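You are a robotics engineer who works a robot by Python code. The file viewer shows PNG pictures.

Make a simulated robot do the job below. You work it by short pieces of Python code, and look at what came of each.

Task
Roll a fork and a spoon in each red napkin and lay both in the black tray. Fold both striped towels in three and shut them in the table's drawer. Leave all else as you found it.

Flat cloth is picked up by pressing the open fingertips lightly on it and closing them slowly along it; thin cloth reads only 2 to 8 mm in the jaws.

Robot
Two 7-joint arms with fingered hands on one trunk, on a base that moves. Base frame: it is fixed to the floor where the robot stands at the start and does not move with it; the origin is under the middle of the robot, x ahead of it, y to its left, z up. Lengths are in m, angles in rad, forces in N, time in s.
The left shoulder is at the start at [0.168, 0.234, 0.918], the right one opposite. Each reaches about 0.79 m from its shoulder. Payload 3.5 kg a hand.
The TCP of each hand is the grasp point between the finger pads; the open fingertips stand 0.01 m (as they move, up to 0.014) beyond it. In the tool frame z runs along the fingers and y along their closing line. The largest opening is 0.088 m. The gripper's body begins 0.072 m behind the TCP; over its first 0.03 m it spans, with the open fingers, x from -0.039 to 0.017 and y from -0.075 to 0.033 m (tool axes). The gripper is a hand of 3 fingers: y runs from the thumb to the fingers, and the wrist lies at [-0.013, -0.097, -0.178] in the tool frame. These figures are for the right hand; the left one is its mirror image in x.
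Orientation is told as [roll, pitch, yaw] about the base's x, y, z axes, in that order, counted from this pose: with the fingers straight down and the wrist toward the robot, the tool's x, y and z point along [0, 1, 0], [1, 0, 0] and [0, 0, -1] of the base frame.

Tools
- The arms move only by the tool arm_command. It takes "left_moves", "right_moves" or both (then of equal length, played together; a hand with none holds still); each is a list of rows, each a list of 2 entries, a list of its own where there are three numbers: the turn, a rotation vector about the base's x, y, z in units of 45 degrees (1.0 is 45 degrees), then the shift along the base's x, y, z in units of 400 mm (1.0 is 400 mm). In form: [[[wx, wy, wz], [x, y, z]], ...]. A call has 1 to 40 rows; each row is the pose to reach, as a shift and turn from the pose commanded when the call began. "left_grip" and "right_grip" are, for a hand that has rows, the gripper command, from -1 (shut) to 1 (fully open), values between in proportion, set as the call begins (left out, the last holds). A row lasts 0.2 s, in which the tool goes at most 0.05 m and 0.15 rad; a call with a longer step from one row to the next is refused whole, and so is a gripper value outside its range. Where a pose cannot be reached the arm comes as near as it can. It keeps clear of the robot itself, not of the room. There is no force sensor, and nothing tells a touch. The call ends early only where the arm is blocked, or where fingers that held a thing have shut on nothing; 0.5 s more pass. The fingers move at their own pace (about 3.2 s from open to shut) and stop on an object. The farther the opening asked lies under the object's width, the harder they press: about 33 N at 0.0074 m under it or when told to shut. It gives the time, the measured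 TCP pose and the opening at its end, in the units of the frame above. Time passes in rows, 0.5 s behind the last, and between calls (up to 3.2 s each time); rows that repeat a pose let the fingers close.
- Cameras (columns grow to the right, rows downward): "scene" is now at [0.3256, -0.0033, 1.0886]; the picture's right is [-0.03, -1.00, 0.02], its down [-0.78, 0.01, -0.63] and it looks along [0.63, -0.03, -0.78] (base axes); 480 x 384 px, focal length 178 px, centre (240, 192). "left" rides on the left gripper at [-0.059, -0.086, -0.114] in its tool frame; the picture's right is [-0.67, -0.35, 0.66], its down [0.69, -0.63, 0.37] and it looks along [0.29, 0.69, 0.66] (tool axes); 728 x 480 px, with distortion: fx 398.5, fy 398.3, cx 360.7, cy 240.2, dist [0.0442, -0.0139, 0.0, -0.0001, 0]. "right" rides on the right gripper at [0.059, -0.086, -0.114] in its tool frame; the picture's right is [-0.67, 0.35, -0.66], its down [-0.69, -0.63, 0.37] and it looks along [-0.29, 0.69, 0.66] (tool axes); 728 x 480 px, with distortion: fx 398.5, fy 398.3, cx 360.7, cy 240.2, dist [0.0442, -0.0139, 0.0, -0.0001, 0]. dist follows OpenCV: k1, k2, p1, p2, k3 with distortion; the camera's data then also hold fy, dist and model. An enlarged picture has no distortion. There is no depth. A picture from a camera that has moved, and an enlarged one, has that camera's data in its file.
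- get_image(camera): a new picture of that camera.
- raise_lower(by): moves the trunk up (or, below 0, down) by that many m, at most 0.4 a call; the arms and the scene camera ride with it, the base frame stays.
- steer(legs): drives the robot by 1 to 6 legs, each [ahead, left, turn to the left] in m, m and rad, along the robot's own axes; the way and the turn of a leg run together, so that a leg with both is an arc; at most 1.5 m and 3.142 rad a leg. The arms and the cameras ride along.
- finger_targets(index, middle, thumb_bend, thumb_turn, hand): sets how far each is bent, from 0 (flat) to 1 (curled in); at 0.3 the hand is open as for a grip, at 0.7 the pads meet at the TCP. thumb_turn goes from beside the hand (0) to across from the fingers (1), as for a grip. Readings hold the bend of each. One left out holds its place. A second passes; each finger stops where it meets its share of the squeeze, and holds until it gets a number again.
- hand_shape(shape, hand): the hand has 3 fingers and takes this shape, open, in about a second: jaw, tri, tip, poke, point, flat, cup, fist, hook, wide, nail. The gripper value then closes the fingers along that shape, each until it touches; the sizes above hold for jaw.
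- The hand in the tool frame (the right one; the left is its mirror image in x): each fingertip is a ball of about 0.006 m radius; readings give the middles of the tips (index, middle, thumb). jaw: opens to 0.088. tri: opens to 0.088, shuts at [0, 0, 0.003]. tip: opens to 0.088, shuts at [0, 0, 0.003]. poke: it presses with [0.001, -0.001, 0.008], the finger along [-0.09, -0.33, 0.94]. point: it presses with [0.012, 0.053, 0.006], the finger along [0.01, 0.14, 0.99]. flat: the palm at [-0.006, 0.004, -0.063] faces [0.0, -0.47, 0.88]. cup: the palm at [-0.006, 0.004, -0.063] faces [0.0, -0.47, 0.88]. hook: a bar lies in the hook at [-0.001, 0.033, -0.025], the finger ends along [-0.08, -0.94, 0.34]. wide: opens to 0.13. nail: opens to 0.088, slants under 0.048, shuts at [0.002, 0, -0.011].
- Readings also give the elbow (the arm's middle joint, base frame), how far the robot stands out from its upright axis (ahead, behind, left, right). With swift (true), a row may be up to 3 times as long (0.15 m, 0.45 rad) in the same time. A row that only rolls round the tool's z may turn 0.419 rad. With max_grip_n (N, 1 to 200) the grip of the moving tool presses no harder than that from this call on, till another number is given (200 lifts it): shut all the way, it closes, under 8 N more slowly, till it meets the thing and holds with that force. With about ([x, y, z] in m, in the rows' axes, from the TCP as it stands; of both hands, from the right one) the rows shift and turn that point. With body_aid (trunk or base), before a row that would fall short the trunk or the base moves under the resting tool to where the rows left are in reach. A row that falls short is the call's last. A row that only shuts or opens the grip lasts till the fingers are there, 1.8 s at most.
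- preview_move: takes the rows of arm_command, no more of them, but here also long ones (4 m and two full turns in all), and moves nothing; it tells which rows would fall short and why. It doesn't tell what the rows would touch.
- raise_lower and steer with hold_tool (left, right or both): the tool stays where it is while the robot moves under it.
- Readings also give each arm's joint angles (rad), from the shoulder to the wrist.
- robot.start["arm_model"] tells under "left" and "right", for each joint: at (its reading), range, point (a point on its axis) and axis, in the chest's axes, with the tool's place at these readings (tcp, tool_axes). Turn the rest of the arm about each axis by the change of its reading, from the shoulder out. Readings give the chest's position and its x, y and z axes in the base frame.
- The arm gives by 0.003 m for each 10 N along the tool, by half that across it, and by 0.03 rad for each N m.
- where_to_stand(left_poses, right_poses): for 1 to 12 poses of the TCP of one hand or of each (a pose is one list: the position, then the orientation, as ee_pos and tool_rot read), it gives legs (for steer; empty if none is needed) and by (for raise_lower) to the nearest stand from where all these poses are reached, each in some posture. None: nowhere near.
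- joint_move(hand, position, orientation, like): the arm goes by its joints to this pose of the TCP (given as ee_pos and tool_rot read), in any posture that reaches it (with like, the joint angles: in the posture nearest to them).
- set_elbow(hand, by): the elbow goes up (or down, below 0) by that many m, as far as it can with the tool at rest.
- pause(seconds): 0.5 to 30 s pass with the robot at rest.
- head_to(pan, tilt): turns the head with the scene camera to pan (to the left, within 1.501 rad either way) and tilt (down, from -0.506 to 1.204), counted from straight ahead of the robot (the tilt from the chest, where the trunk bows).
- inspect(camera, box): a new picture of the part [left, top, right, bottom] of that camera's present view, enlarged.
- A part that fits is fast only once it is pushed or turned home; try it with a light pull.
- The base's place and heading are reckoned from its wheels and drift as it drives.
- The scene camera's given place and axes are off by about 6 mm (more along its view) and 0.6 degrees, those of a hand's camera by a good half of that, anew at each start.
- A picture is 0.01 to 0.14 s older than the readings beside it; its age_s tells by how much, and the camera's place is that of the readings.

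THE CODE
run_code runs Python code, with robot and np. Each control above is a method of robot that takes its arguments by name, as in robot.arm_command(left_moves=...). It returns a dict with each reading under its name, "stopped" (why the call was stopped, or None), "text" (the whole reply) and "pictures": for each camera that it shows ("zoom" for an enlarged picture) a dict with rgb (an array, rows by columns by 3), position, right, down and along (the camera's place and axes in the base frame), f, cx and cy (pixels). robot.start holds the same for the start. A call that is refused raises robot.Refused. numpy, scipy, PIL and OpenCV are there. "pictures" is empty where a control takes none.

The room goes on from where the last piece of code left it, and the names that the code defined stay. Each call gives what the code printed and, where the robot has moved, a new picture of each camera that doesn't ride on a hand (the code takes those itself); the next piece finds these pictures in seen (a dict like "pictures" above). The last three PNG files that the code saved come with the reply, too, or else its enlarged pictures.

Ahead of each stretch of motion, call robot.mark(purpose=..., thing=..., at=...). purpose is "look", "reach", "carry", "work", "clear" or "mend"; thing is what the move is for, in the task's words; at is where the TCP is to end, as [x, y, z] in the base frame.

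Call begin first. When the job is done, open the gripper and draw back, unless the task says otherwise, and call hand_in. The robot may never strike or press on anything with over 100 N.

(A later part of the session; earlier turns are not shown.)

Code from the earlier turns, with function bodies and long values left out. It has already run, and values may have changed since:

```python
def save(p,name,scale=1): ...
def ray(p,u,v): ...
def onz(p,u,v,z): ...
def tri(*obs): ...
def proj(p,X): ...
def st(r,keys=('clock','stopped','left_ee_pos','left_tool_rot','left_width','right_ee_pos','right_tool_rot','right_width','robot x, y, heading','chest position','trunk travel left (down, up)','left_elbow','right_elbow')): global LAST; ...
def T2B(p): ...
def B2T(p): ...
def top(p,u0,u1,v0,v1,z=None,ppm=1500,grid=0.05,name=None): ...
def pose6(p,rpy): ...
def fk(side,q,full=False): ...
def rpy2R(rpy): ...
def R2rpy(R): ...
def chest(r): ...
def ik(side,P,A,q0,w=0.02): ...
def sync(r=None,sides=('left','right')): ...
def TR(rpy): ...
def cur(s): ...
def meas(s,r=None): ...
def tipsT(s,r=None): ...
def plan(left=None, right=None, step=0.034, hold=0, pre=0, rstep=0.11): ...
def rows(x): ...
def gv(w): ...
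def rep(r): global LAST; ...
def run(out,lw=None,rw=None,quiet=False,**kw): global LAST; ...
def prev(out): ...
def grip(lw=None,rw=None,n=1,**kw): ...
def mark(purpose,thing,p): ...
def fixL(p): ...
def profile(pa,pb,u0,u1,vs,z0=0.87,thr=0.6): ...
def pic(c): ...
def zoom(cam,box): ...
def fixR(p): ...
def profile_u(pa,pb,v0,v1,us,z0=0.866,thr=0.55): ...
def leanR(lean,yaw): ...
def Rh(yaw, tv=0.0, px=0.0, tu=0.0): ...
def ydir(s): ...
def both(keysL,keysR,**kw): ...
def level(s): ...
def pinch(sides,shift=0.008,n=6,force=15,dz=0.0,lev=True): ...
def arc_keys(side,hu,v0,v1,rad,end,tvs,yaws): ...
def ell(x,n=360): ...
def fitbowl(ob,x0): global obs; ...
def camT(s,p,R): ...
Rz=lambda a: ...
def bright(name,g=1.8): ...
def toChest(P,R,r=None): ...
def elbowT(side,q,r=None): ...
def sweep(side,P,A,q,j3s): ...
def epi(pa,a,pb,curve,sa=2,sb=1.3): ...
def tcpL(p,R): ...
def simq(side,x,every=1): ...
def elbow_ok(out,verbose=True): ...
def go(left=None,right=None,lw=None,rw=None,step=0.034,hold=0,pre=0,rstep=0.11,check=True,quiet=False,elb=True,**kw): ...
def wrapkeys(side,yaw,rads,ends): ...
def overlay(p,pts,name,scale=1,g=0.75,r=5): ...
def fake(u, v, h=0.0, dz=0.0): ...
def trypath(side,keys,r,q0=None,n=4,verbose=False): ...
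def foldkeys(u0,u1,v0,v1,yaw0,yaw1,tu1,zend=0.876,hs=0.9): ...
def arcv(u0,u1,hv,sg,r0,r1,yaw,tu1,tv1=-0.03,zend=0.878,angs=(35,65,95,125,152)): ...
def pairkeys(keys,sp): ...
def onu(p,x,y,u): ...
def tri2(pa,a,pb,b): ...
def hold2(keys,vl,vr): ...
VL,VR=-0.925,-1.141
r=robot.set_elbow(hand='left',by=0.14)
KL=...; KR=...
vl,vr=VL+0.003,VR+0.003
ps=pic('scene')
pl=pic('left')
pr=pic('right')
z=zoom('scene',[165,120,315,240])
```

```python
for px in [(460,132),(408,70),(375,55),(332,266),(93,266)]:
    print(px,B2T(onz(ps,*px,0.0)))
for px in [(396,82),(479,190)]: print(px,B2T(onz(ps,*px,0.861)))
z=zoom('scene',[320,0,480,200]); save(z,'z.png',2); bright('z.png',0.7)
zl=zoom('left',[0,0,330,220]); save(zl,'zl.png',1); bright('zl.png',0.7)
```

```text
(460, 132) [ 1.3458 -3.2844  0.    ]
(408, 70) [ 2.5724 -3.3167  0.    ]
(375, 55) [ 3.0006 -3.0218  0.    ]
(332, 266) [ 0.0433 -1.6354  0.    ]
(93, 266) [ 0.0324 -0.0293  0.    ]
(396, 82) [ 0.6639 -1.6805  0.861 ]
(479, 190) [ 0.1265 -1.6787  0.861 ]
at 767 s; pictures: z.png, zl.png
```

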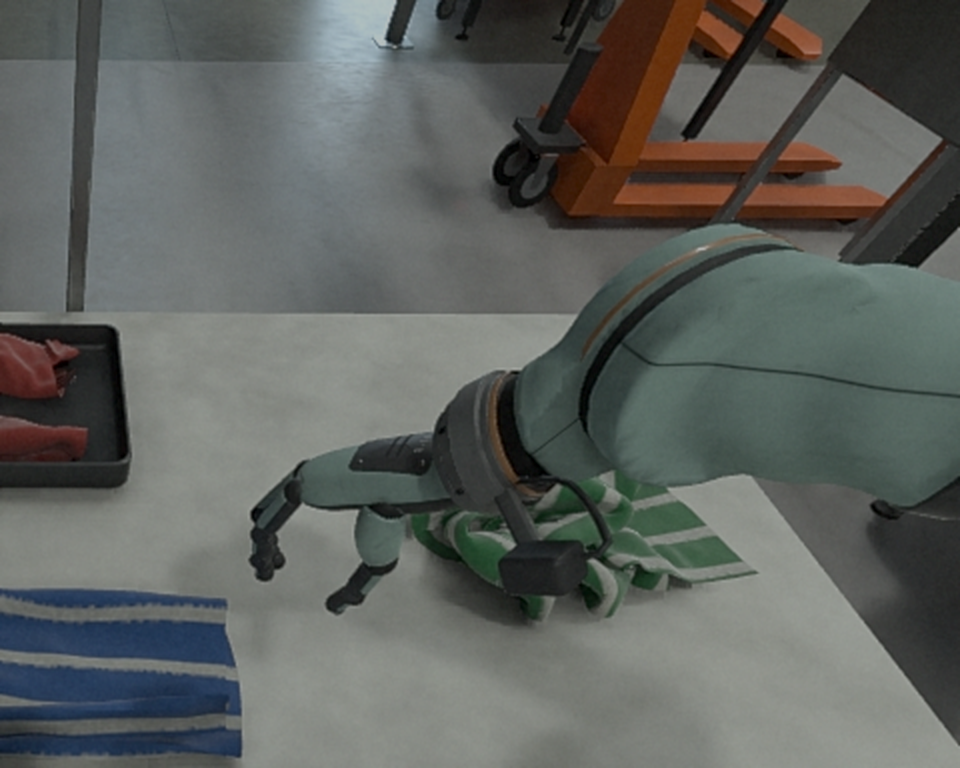

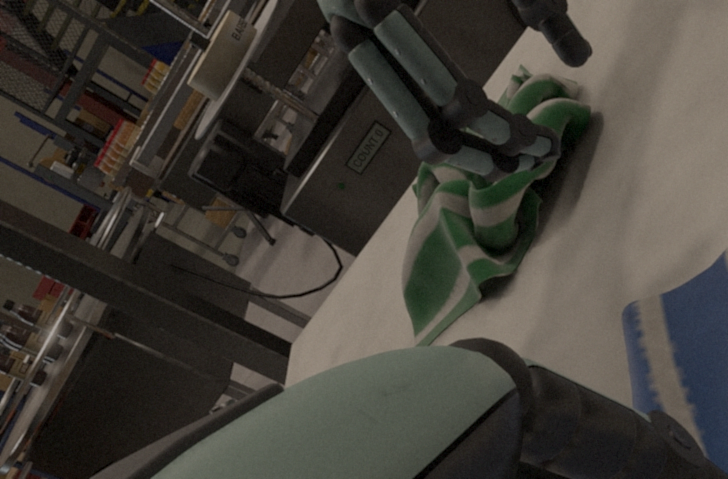

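```python
mark('reach','striped towel',[0.3,-1.6,0.87])
r=robot.steer(legs=[[0.012,-0.41,-0.008]]); LAST=r; sync(); print(r['stopped'],r['robot x, y, heading'],B2T([*r['robot x, y, heading'][:2],0]))
print(cur('left'),cur('right'))
ps=pic('scene'); pl=pic('left'); pr=pic('right')
z=zoom('scene',[195,100,325,190]); save(z,'z.png',2); bright('z.png',0.75); overlay(pl,[],'l.png'); overlay(pr,[],'r.png')
```

```text
None [0.3371, -0.0897, 0.115] [-0.2898 -1.4243  0.    ]
(array([ 0.1736, -1.2974,  0.9498]), array([-0.002, -0.003, -1.459])) (array([ 0.1925, -1.5938,  0.9564]), array([-0.004,  0.007,  0.894]))
at 770 s; pictures: scene, z.png, l.png, r.png
```

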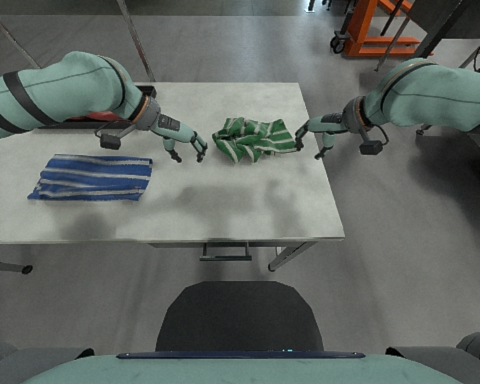

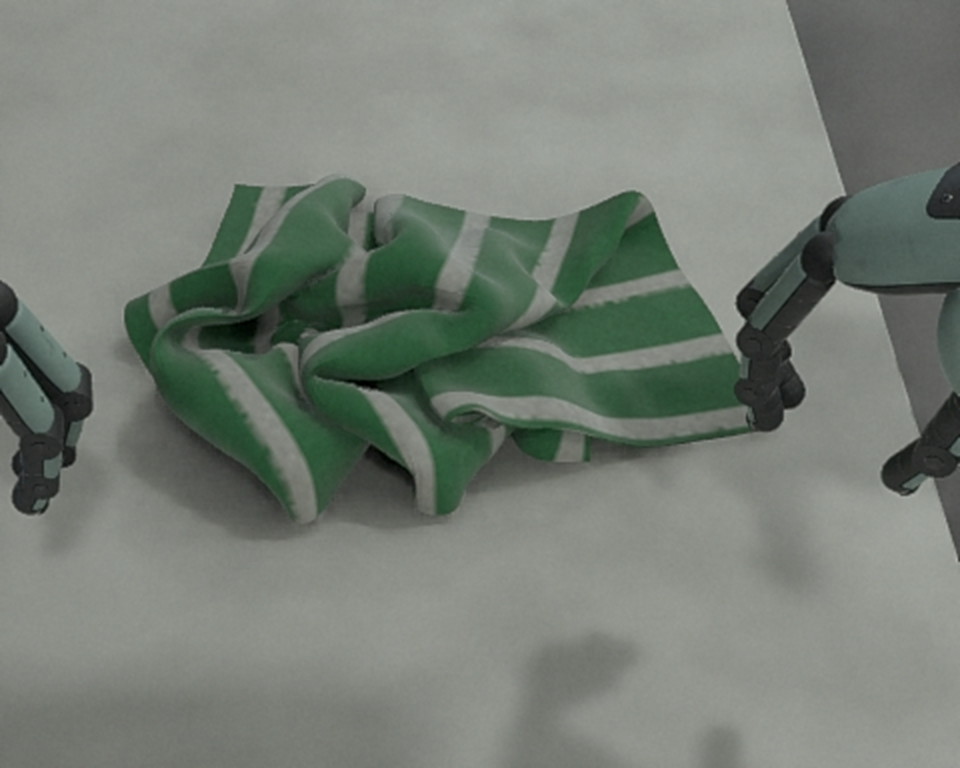

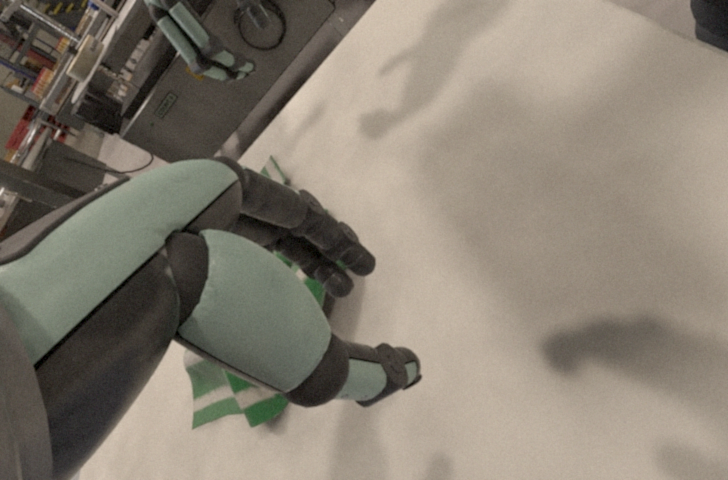

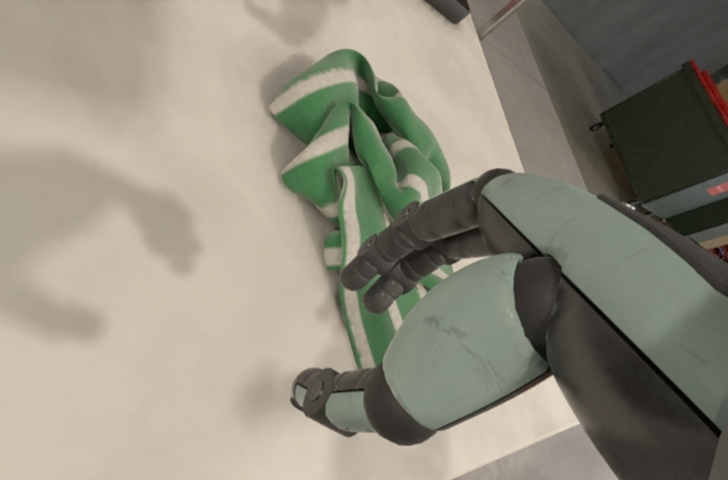

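```python
z=zoom('scene',[235,125,315,175]); save(z,'z.png',2); bright('z.png',0.75)
top(z,0.2,0.4,-1.66,-1.40,z=0.864,ppm=3600,grid=0.02,name='t.png'); bright('t.png',0.75)
z2=zoom('right',[270,150,420,380]); save(z2,'z2.png',1)
```

```text
at 770 s; pictures: z.png, t.png, z2.png
```

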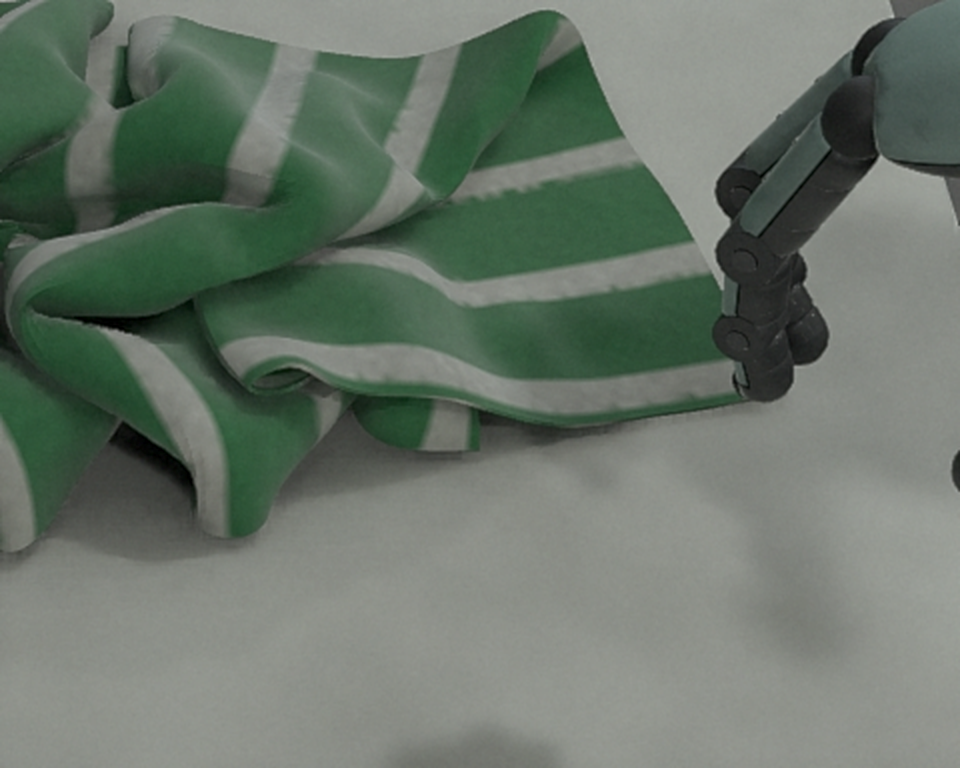

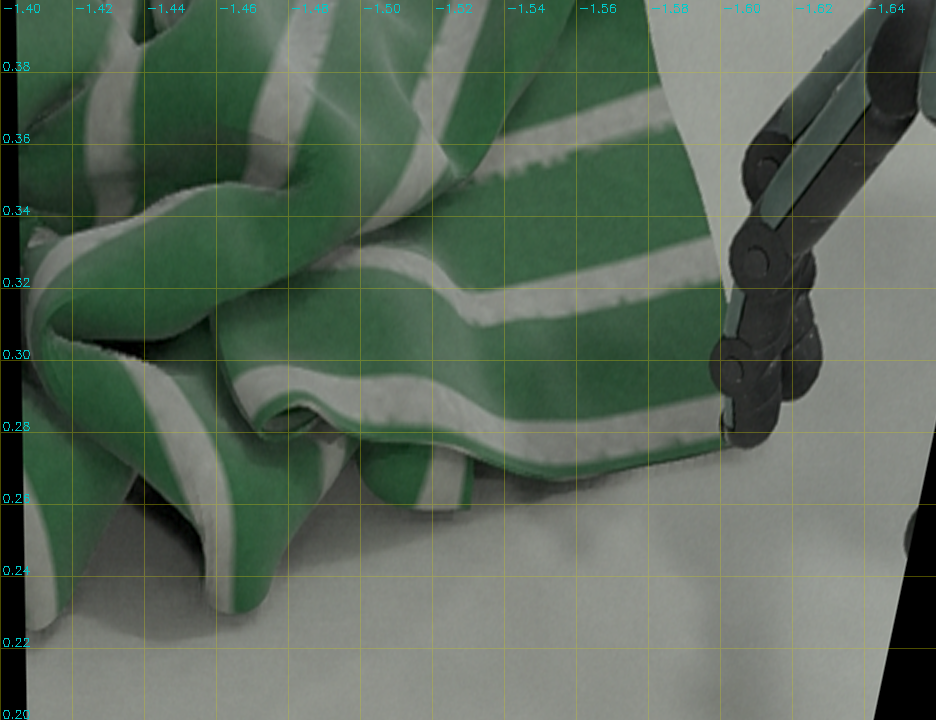

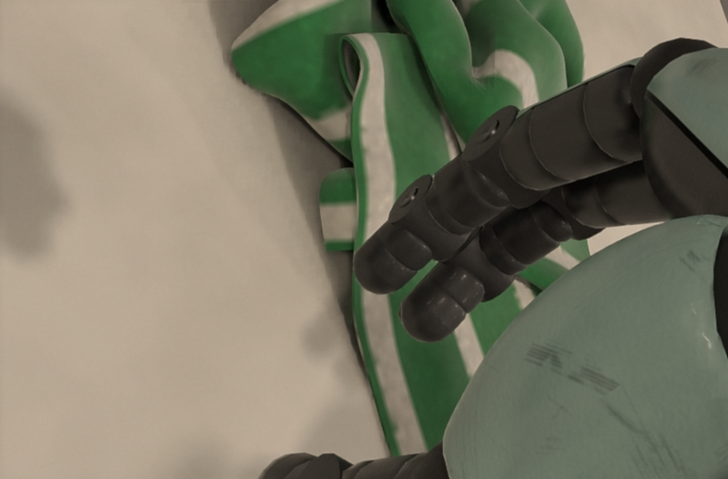

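```python
GR=np.array([0.290,-1.570]); OR=Rh(1.76,tv=-0.03)
mark('reach','striped towel',[*GR,0.867])
go(right=[([0.25,-1.58,0.94],Rh(1.4)),([*GR,0.897],OR)],left=[([0.19,-1.32,0.955],Rh(-1.1)),([0.21,-1.35,0.96],Rh(-0.7))],rw=0.042,lw=0.042,step=0.03)
pl=pic('left'); pr=pic('right')
tr=tipsT('right'); print(tr)
pts=[[*t[:2],0.863] for t in tr]
overlay(pl,pts,'l.png'); overlay(pr,pts,'r.png')
```

```text
9 rows: every row is in reach
left elbow clearance 0.204 at [ 0.007 -0.967  1.13 ] end q [ 1.66  1.09 -1.29  2.05  1.58 -1.17  1.07] min|j6| 1.04
right elbow clearance 0.161 at [ 0.065 -1.803  1.087] end q [ 1.46  0.9  -1.15  1.21  2.53 -1.52 -0.82] min|j6| 0.93
t 772.2 stopped None 
  left: [ 0.2106 -1.3517  0.9604] [ 0.005  0.    -0.698] w=0.0398 err=[ 0.7873 -1.6069  0.4   ] 
  right: [ 0.2909 -1.5713  0.8958] [-0.024  0.005  1.763] w=0.041 err=[ 1.0714 -1.1397 -1.2   ]
  NOTE ["left joints allow a turn about the tool's z of: [1.745, -2.094]", "right joints allow a turn about the tool's z of: [3.491, -0.873]"]
  elbows [ 0.042 -1.011  1.162] [ 0.064 -1.808  1.09 ]
[[ 0.2807 -1.545   0.892 ]
 [ 0.2946 -1.5432  0.8931]
 [ 0.2966 -1.5985  0.8936]]
at 772 s; pictures: scene, l.png, r.png
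```

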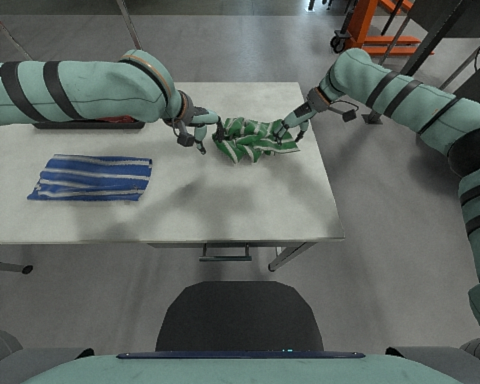

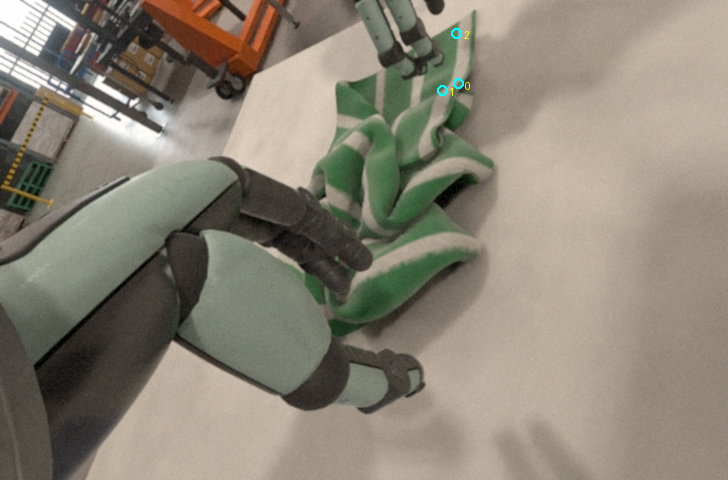

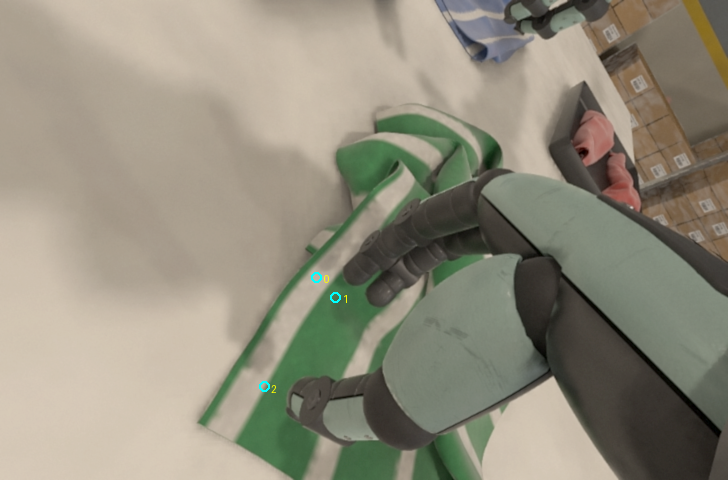

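```python
GR=np.array([0.2915,-1.578]); OR=Rh(1.76,tv=-0.03,tu=-0.02)
go(right=[([*GR,0.867],OR)],step=0.014,quiet=True)
print(tipsT('right'))
pinch(['right'],shift=0.003,force=15,n=7,lev=False)
cr=cur('right')[0]
mark('work','striped towel',[0.33,-1.62,0.97])
try:
    go(right=[([cr[0]+0.003,cr[1],0.897],OR)],step=0.012)
except Exception as e: print(e)
print(LAST['right_fingertips'])
pl=pic('left'); pr=pic('right')
overlay(pl,[],'l.png'); overlay(pr,[],'r.png')
z=zoom('scene',[205,100,335,190]); save(z,'z.png',2); bright('z.png',0.75)
```

```text
3 rows: every row is in reach
[[ 0.282  -1.5525  0.8671]
 [ 0.2951 -1.5495  0.8682]
 [ 0.297  -1.6048  0.8691]]
t 777.0 stopped None 
  left: [ 0.21   -1.3512  0.9603] [ 0.005  0.    -0.7  ] w=0.0398 err=[ 0.1873 -1.2069  0.3   ] 
  right: [ 0.2914 -1.576   0.8708] [-0.023  0.018  1.761] w=0.0004 err=[ 0.5619 -0.927   3.8   ]
  NOTE ["right joints allow a turn about the tool's z of: [3.491, -1.396]"]
right [[0.0051, 0.0035, 0.0027], [-0.0082, 0.0027, 0.0034], [-0.0005, -0.0077, 0.0023]] [0.71, 0.71, 0.69, 1.0]
3 rows: every row is in reach
right elbow clearance 0.157 at [ 0.066 -1.801  1.083] end q [ 1.49  0.89 -1.21  1.18  2.56 -1.51 -0.83] min|j6| 1.48
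t 778.1 stopped None 
  left: [ 0.2106 -1.3512  0.9603] [ 0.005  0.    -0.7  ] w=0.0398 err=[ 0.6873 -1.1069  0.3   ] 
  right: [ 0.2945 -1.5765  0.8967] [-0.021  0.019  1.761] w=0.0004 err=[ 0.6817 -1.3712 -0.3   ]
  NOTE ["right joints allow a turn about the tool's z of: [3.491, -0.873]"]
  elbows [ 0.042 -1.011  1.162] [ 0.066 -1.806  1.095]
[[0.0051, 0.0035, 0.0027], [-0.0082, 0.0027, 0.0034], [0.0, -0.0067, 0.0014]]
at 779 s; pictures: scene, l.png, r.png, z.png
```

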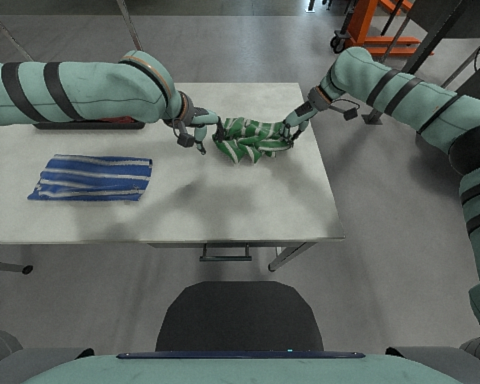

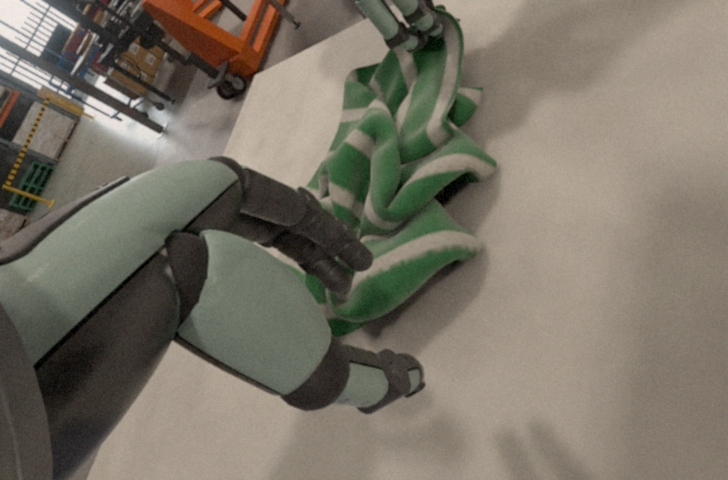

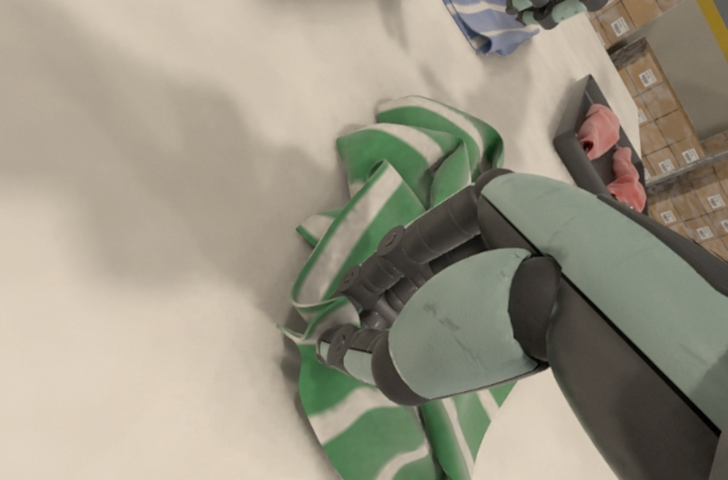

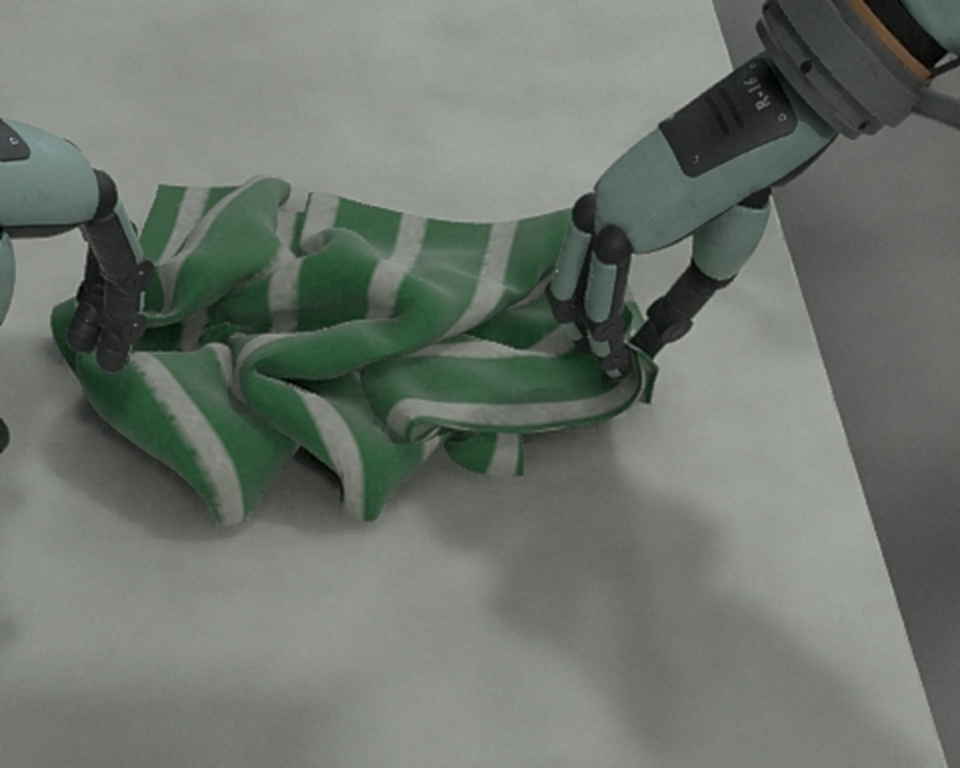

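```python
go(right=[([0.305,-1.62,0.93],Rh(1.65)),([0.32,-1.705,0.945],Rh(1.5))],step=0.025)
pl=pic('left'); pr=pic('right')
overlay(pl,[],'l.png'); overlay(pr,[],'r.png')
z=zoom('scene',[215,95,355,195]); save(z,'z.png',2); bright('z.png',0.75)
```

```text
6 rows: every row is in reach
right elbow clearance 0.173 at [ 0.064 -1.809  1.099] end q [ 1.5   1.08 -1.17  1.    2.71 -1.67 -0.8 ] min|j6| 1.55
t 780.3 stopped None 
  left: [ 0.2106 -1.3517  0.9601] [ 0.005  0.    -0.7  ] w=0.0398 err=[ 0.7873 -1.6069  0.1   ] 
  right: [ 0.3207 -1.7069  0.9447] [0.003 0.    1.505] w=0.0004 err=[ 0.8788 -1.7738 -0.3   ]
  NOTE ["right joints allow a turn about the tool's z of: [3.491, -0.524]"]
  elbows [ 0.042 -1.011  1.162] [ 0.039 -1.846  1.107]
at 780 s; pictures: scene, l.png, r.png, z.png
```

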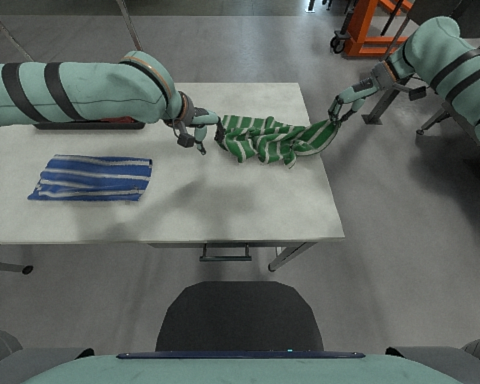

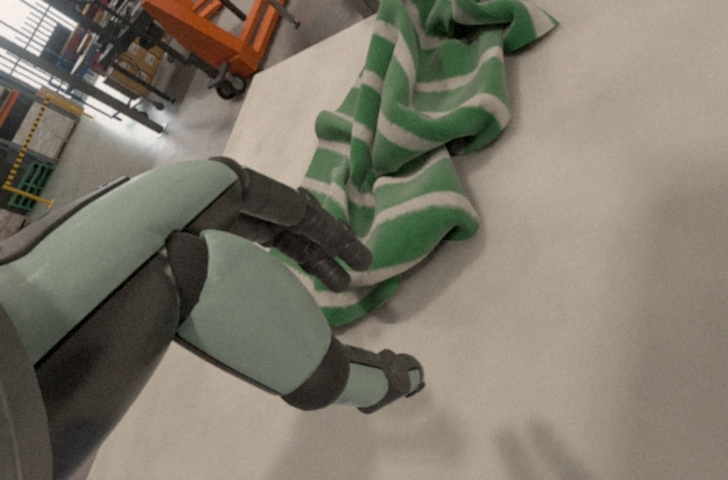

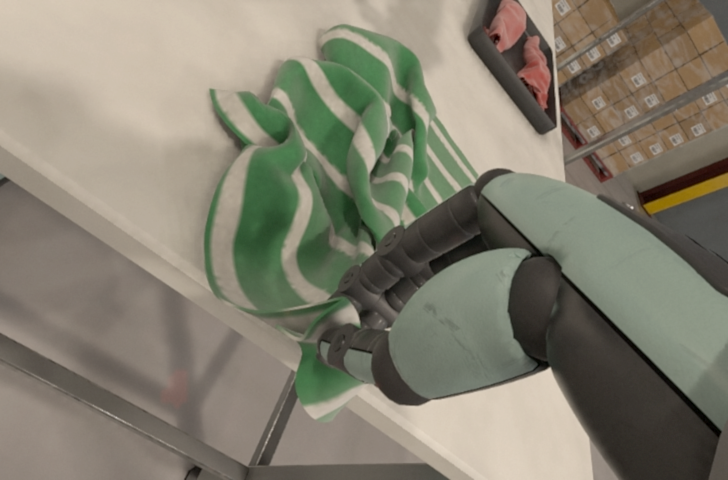

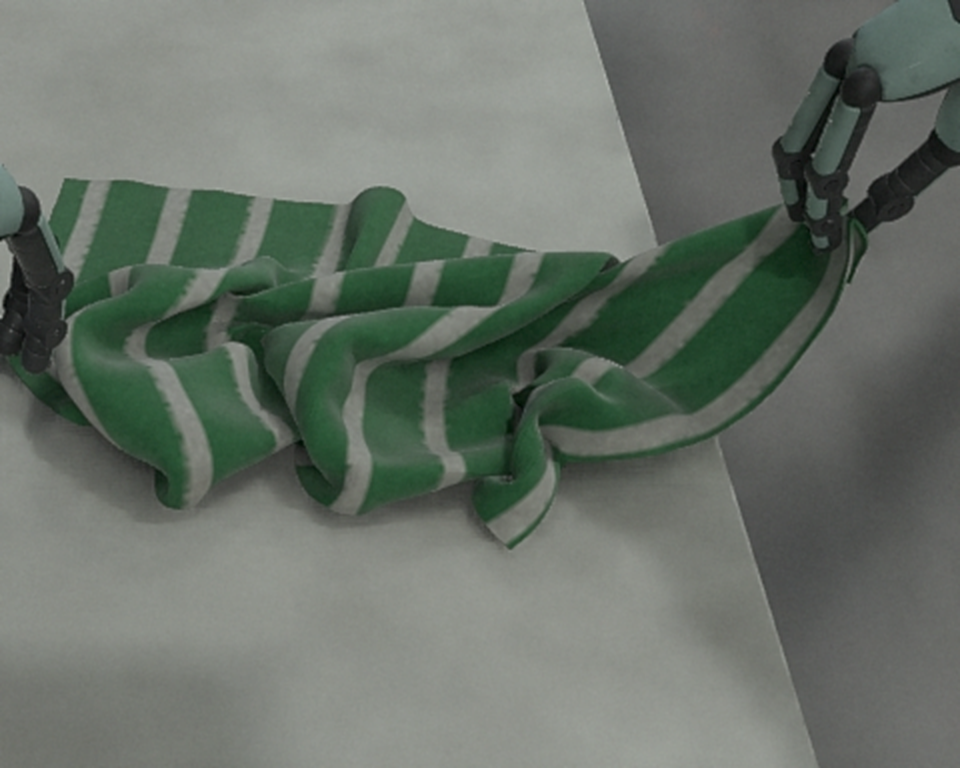

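```python
print(tri2(pl,(560,22),pr,(210,90)), tri2(z,(255,274),pr,(210,90)))
z2=zoom('scene',[270,135,315,175]); save(z2,'z.png',2); bright('z.png',0.75)
top(z2,0.2,0.33,-1.63,-1.48,z=0.866,ppm=6000,grid=0.01,name='t.png'); bright('t.png',0.75)
z3=zoom('right',[170,50,340,200]); save(z3,'z3.png',1)
```

```text
(array([ 0.2131, -1.5771,  0.8587]), np.float64(0.0006728630386184642)) (array([ 0.2129, -1.5731,  0.8558]), np.float64(0.002214382692279915))
at 780 s; pictures: z.png, t.png, z3.png
```

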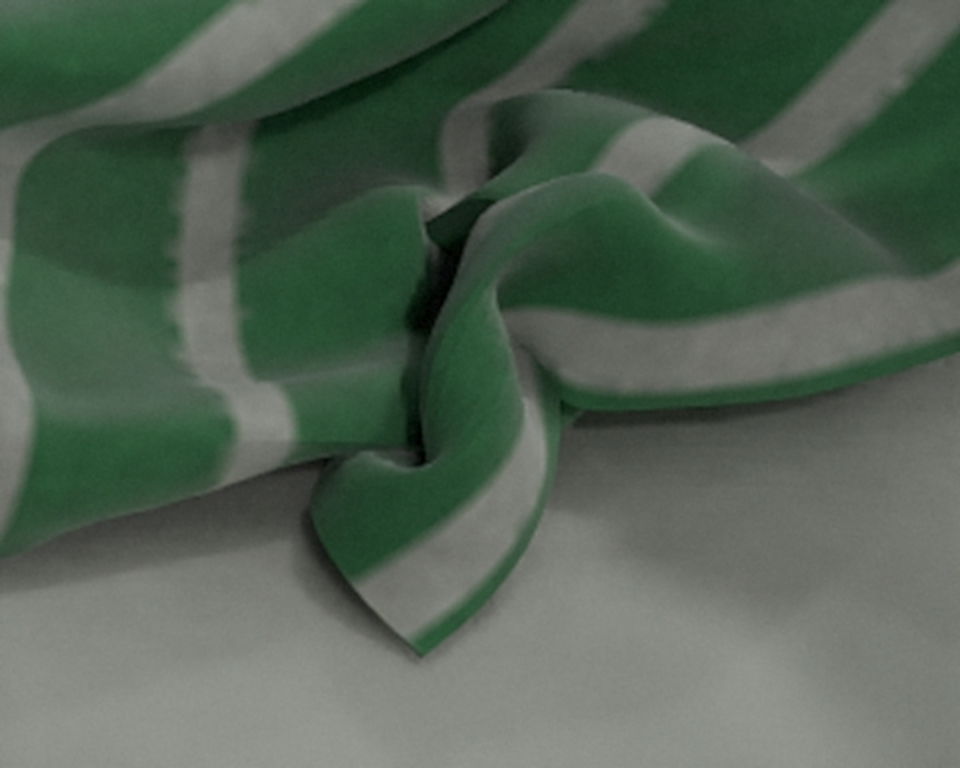

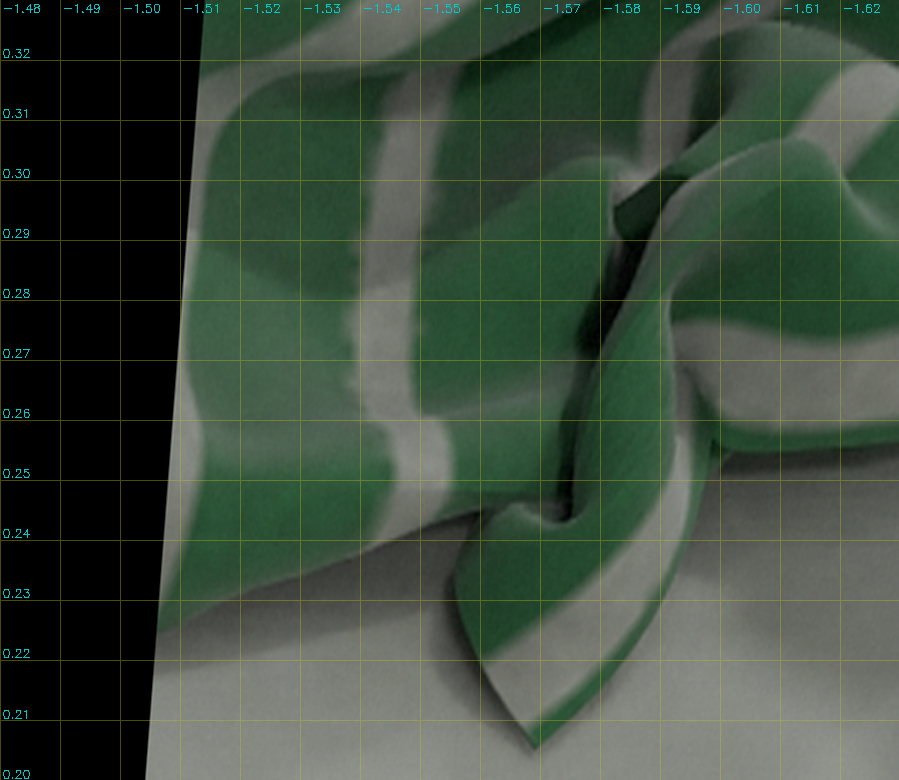

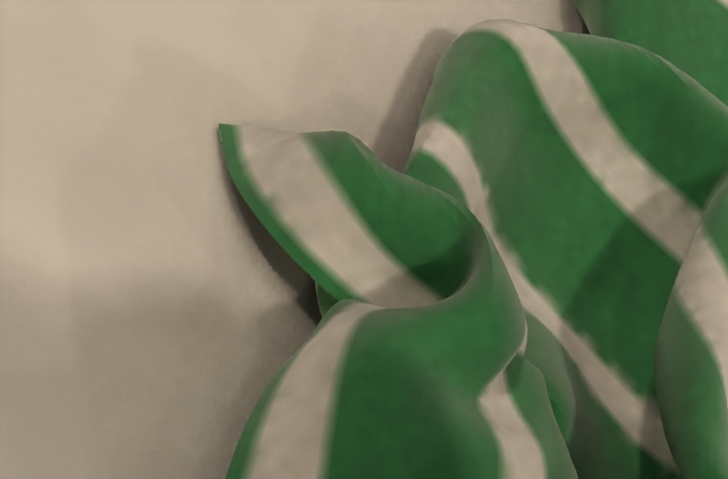

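```python
GL=np.array([0.231,-1.577]); OL=Rh(-1.5,tv=-0.03)
mark('reach','striped towel',[*GL,0.868])
go(left=[([0.21,-1.47,0.95],Rh(-1.15)),([*GL,0.905],OL)],lw=0.046,step=0.035)
pl=pic('left'); pr=pic('right')
tl=tipsT('left'); print(tl)
pts=[[*t[:2],0.863] for t in tl]
overlay(pl,pts,'l.png'); overlay(pr,pts,'r.png')
```

```text
8 rows: every row is in reach
left elbow clearance 0.153 at [ 0.1   -1.224  1.079] end q [ 1.64  0.3  -1.19  1.19  1.92 -1.15 -0.06] min|j6| 1.09
t 783.2 stopped None 
  left: [ 0.2321 -1.5786  0.9051] [ 0.031 -0.002 -1.499] w=0.0452 err=[ 1.2785 -1.4159  0.1   ] 
  right: [ 0.3206 -1.7071  0.9445] [0.003 0.    1.505] w=0.0004 err=[ 0.8788 -1.9738 -0.5   ]
  NOTE ["left joints allow a turn about the tool's z of: [0.698, -1.745]"]
  elbows [ 0.101 -1.221  1.084] [ 0.039 -1.846  1.107]
[[ 0.2292 -1.607   0.9023]
 [ 0.2433 -1.6069  0.9025]
 [ 0.2301 -1.5485  0.9019]]
at 784 s; pictures: scene, l.png, r.png
```

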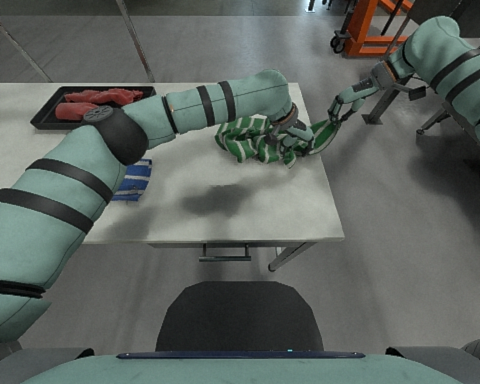

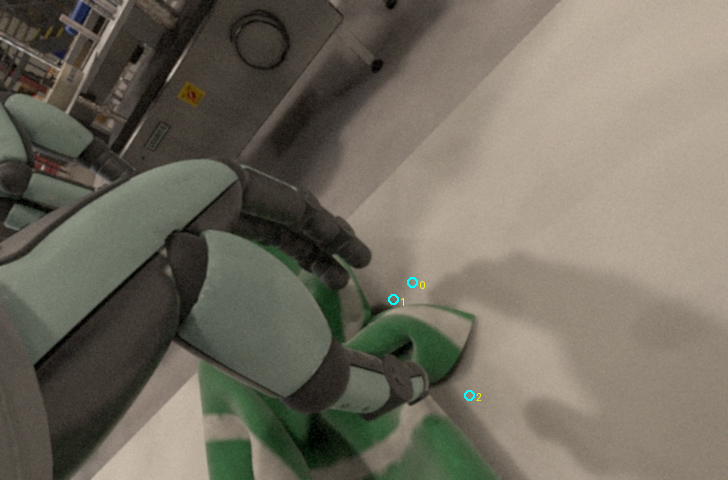

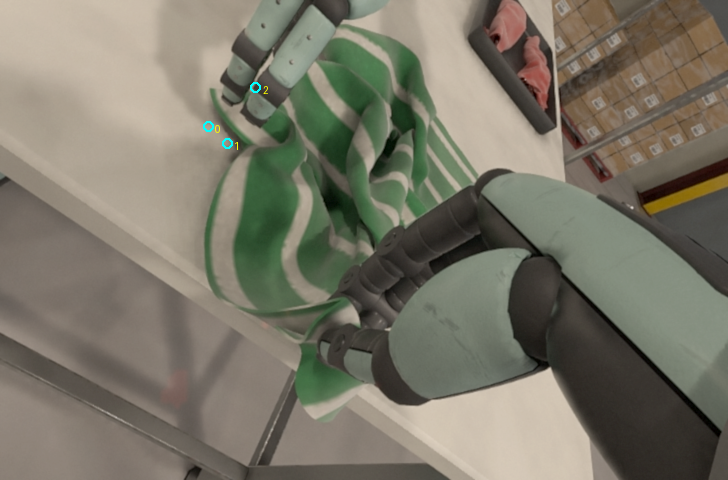

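```python
GL=np.array([0.2325,-1.577])
go(left=[([*GL,0.8695],OL)],step=0.014,quiet=True)
print(tipsT('left'))
pinch(['left'],shift=0.0,force=15,n=7,lev=False)
pl0=pic('left'); overlay(pl0,[],'l0.png')
mark('work','striped towel',[0.24,-1.31,1.36])
try:
    go(left=[([0.232,-1.572,0.90],OL)],step=0.012)
except Exception as e: print(e)
print(LAST['left_fingertips'])
pl=pic('left'); pr=pic('right')
overlay(pl,[],'l.png'); overlay(pr,[],'r.png')
```

```text
3 rows: every row is in reach
[[ 0.2304 -1.6069  0.8673]
 [ 0.2444 -1.6067  0.8675]
 [ 0.2312 -1.5484  0.8669]]
t 789.0 stopped None 
  left: [ 0.2331 -1.5782  0.8707] [ 0.031 -0.002 -1.499] w=0.0 err=[ 0.6884 -1.088   1.2   ] 
  right: [ 0.3205 -1.7071  0.9446] [0.003 0.    1.505] w=0.0004 err=[ 0.7788 -2.0738 -0.4   ]
  NOTE ["left joints allow a turn about the tool's z of: [0.698, -1.92]"]
left [[-0.0058, -0.0001, 0.0033], [0.0086, -0.0009, 0.0043], [-0.0001, -0.0036, 0.0043]] [0.71, 0.72, 0.7, 1.0]
3 rows: every row is in reach
left elbow clearance 0.139 at [ 0.098 -1.224  1.065] end q [ 1.63  0.32 -1.2   1.2   1.92 -1.13 -0.07] min|j6| 1.1
t 790.1 stopped None 
  left: [ 0.2328 -1.5733  0.9004] [ 0.031 -0.002 -1.499] w=0.0 err=[ 0.9588 -1.1976  0.4   ] 
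  right: [ 0.3207 -1.7073  0.9445] [0.003 0.    1.505] w=0.0004 err=[ 0.9788 -2.1738 -0.5   ]
  NOTE ["left joints allow a turn about the tool's z of: [0.698, -1.92]"]
  elbows [ 0.103 -1.216  1.083] [ 0.04  -1.847  1.107]
[[-0.0058, -0.0001, 0.0033], [0.0086, -0.0009, 0.0043], [0.0012, -0.004, 0.0046]]
at 790 s; pictures: scene, l0.png, l.png, r.png
```

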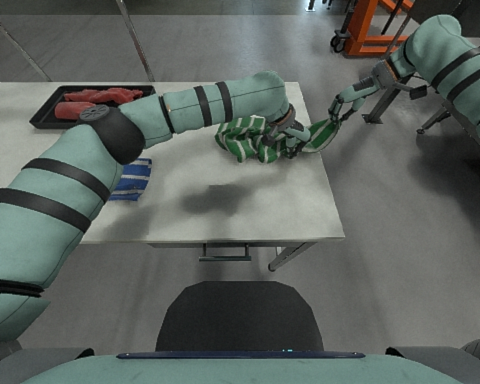

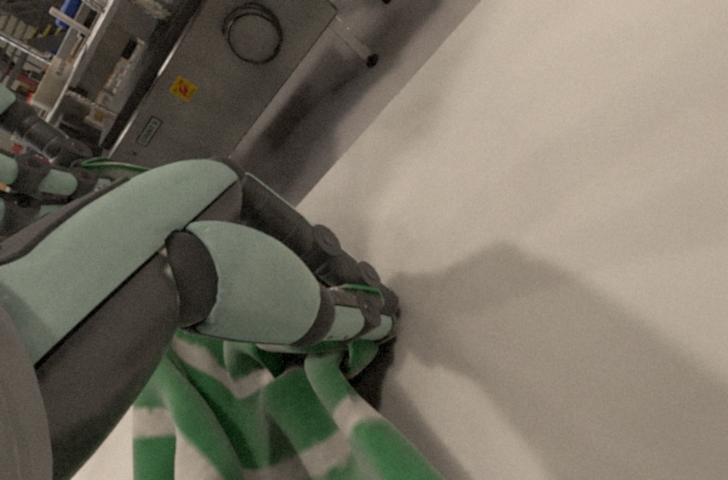

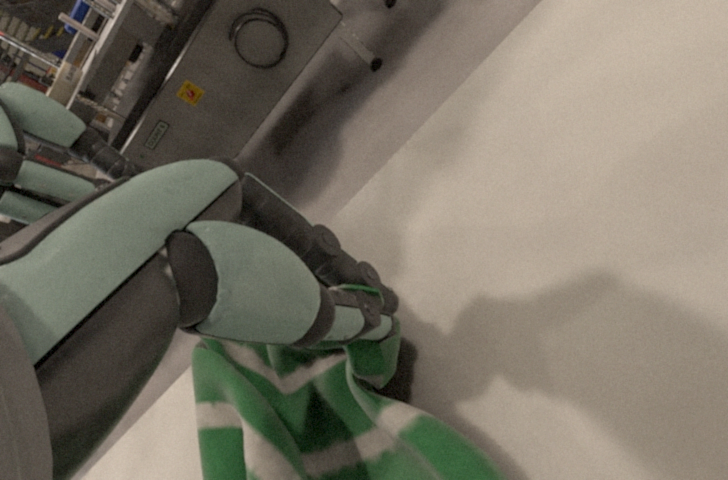

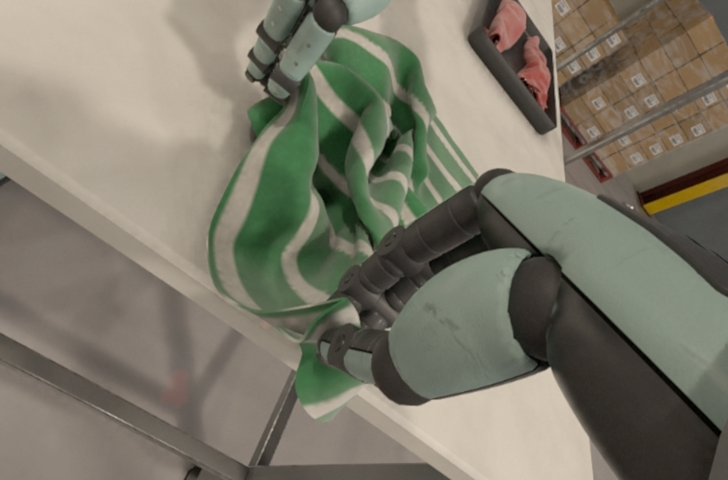

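```python
KL=[([0.235,-1.50,1.02],Rh(-1.5,tv=-0.08)),([0.235,-1.40,1.18],Rh(-1.5,tv=-0.22)),([0.24,-1.33,1.37],Rh(-1.45,tv=-0.42))]
KR=[([0.29,-1.67,1.04],Rh(1.5,tv=-0.08)),([0.255,-1.59,1.19],Rh(1.45,tv=-0.22)),([0.24,-1.53,1.37],Rh(1.4,tv=-0.42))]
go(left=KL,right=KR,step=0.028)
ps=pic('scene'); pl=pic('left'); pr=pic('right')
save(ps,'s.png',2); overlay(pl,[],'l.png'); overlay(pr,[],'r.png')
print(LAST['left_fingertips'],LAST['right_fingertips'])
```

```text
19 rows: every row is in reach
left elbow clearance 0.163 at [ 0.104 -1.208  1.089] end q [ 2.34  0.88 -0.99  0.93  2.62 -1.96 -0.08] min|j6| 1.14
right elbow clearance 0.184 at [ 0.038 -1.85   1.11 ] end q [ 2.35  0.93 -1.03  0.98  2.62 -1.91 -0.06] min|j6| 1.67
t 795.2 stopped None 
  left: [ 0.2414 -1.3309  1.3702] [ 0.415 -0.047 -1.461] w=0.0 err=[ 1.4804 -0.7172  0.2   ] 
  right: [ 0.2405 -1.5314  1.3694] [-0.414 -0.071  1.419] w=0.0004 err=[ 0.631  -1.3382 -0.6   ]
  NOTE ["left joints allow a turn about the tool's z of: [0.349, -2.793]", "right joints allow a turn about the tool's z of: [2.793, -0.349]"]
  elbows [ 0.021 -1.114  1.318] [ 0.014 -1.752  1.317]
[[-0.0058, -0.0001, 0.0033], [0.0098, -0.0026, 0.0026], [0.0012, -0.004, 0.0046]] [[0.0051, 0.0035, 0.0027], [-0.0082, 0.0031, 0.0031], [0.0, -0.0067, 0.0014]]
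at 796 s; pictures: scene, s.png, l.png, r.png
```

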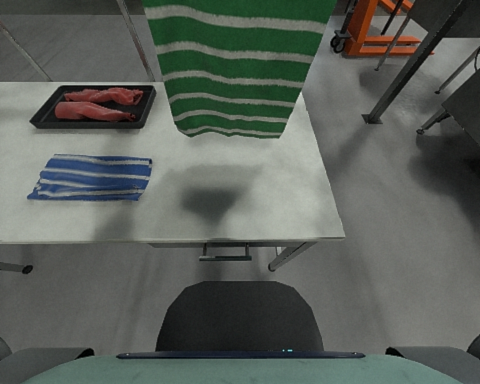

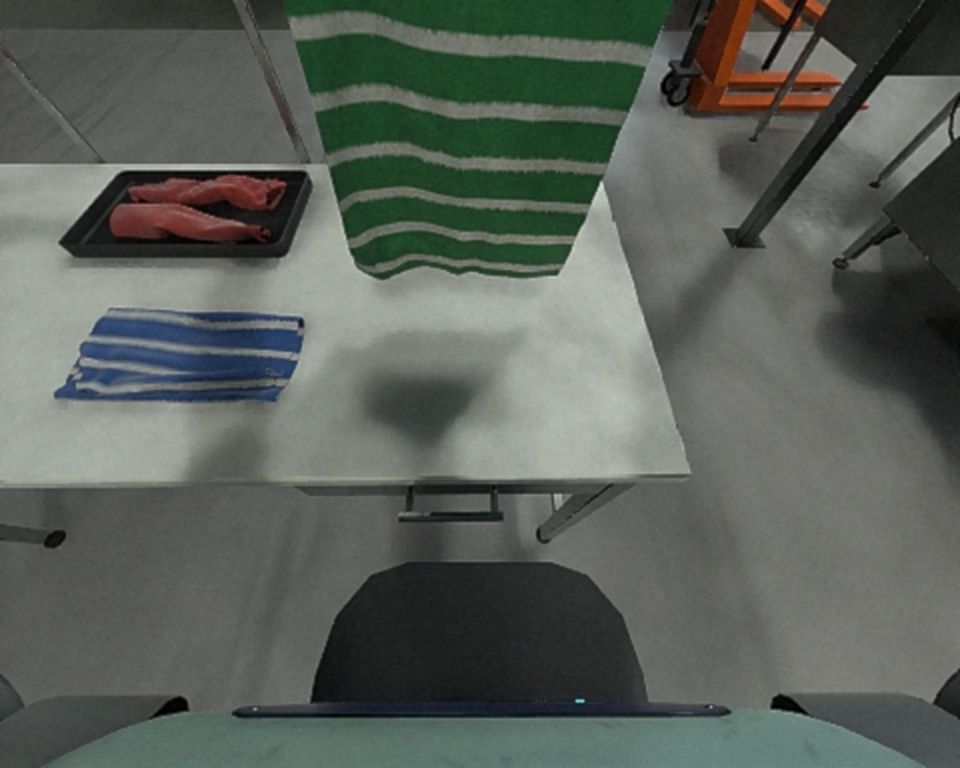

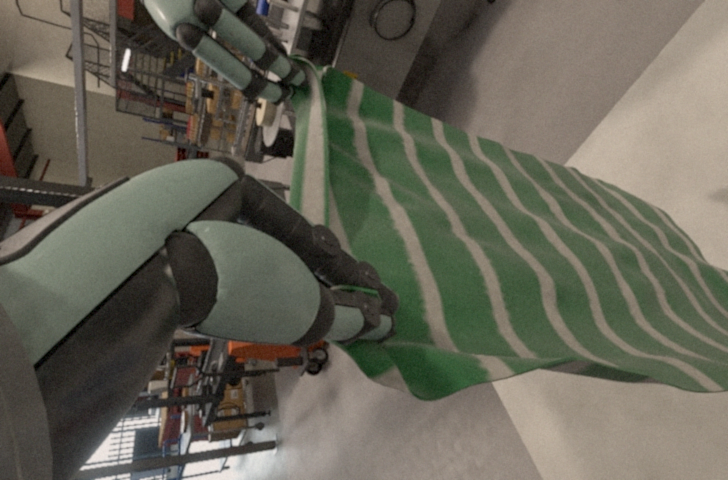

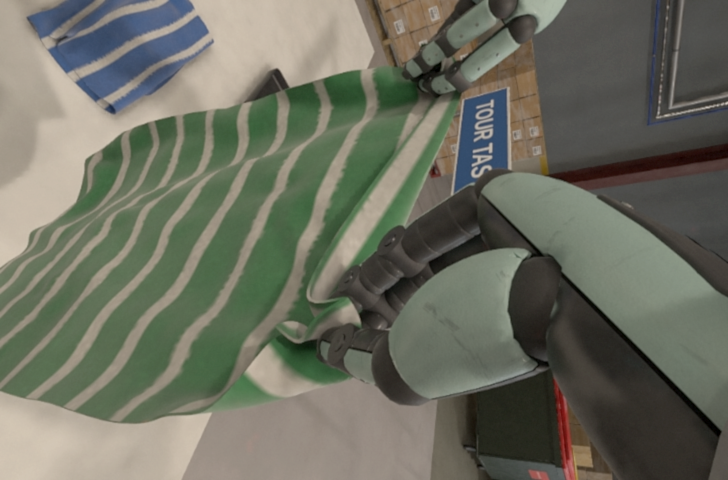

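```python
ps=pic('scene'); pl=pic('left'); pr=pic('right')
z=zoom('scene',[140,40,340,200]); save(z,'z.png',2); bright('z.png',0.8)
overlay(pr,[],'r.png'); overlay(pl,[],'l.png')
print(B2T(ps['position']))
```

```text
[-0.1151 -1.4237  1.2848]
at 798 s; pictures: z.png, r.png, l.png
```

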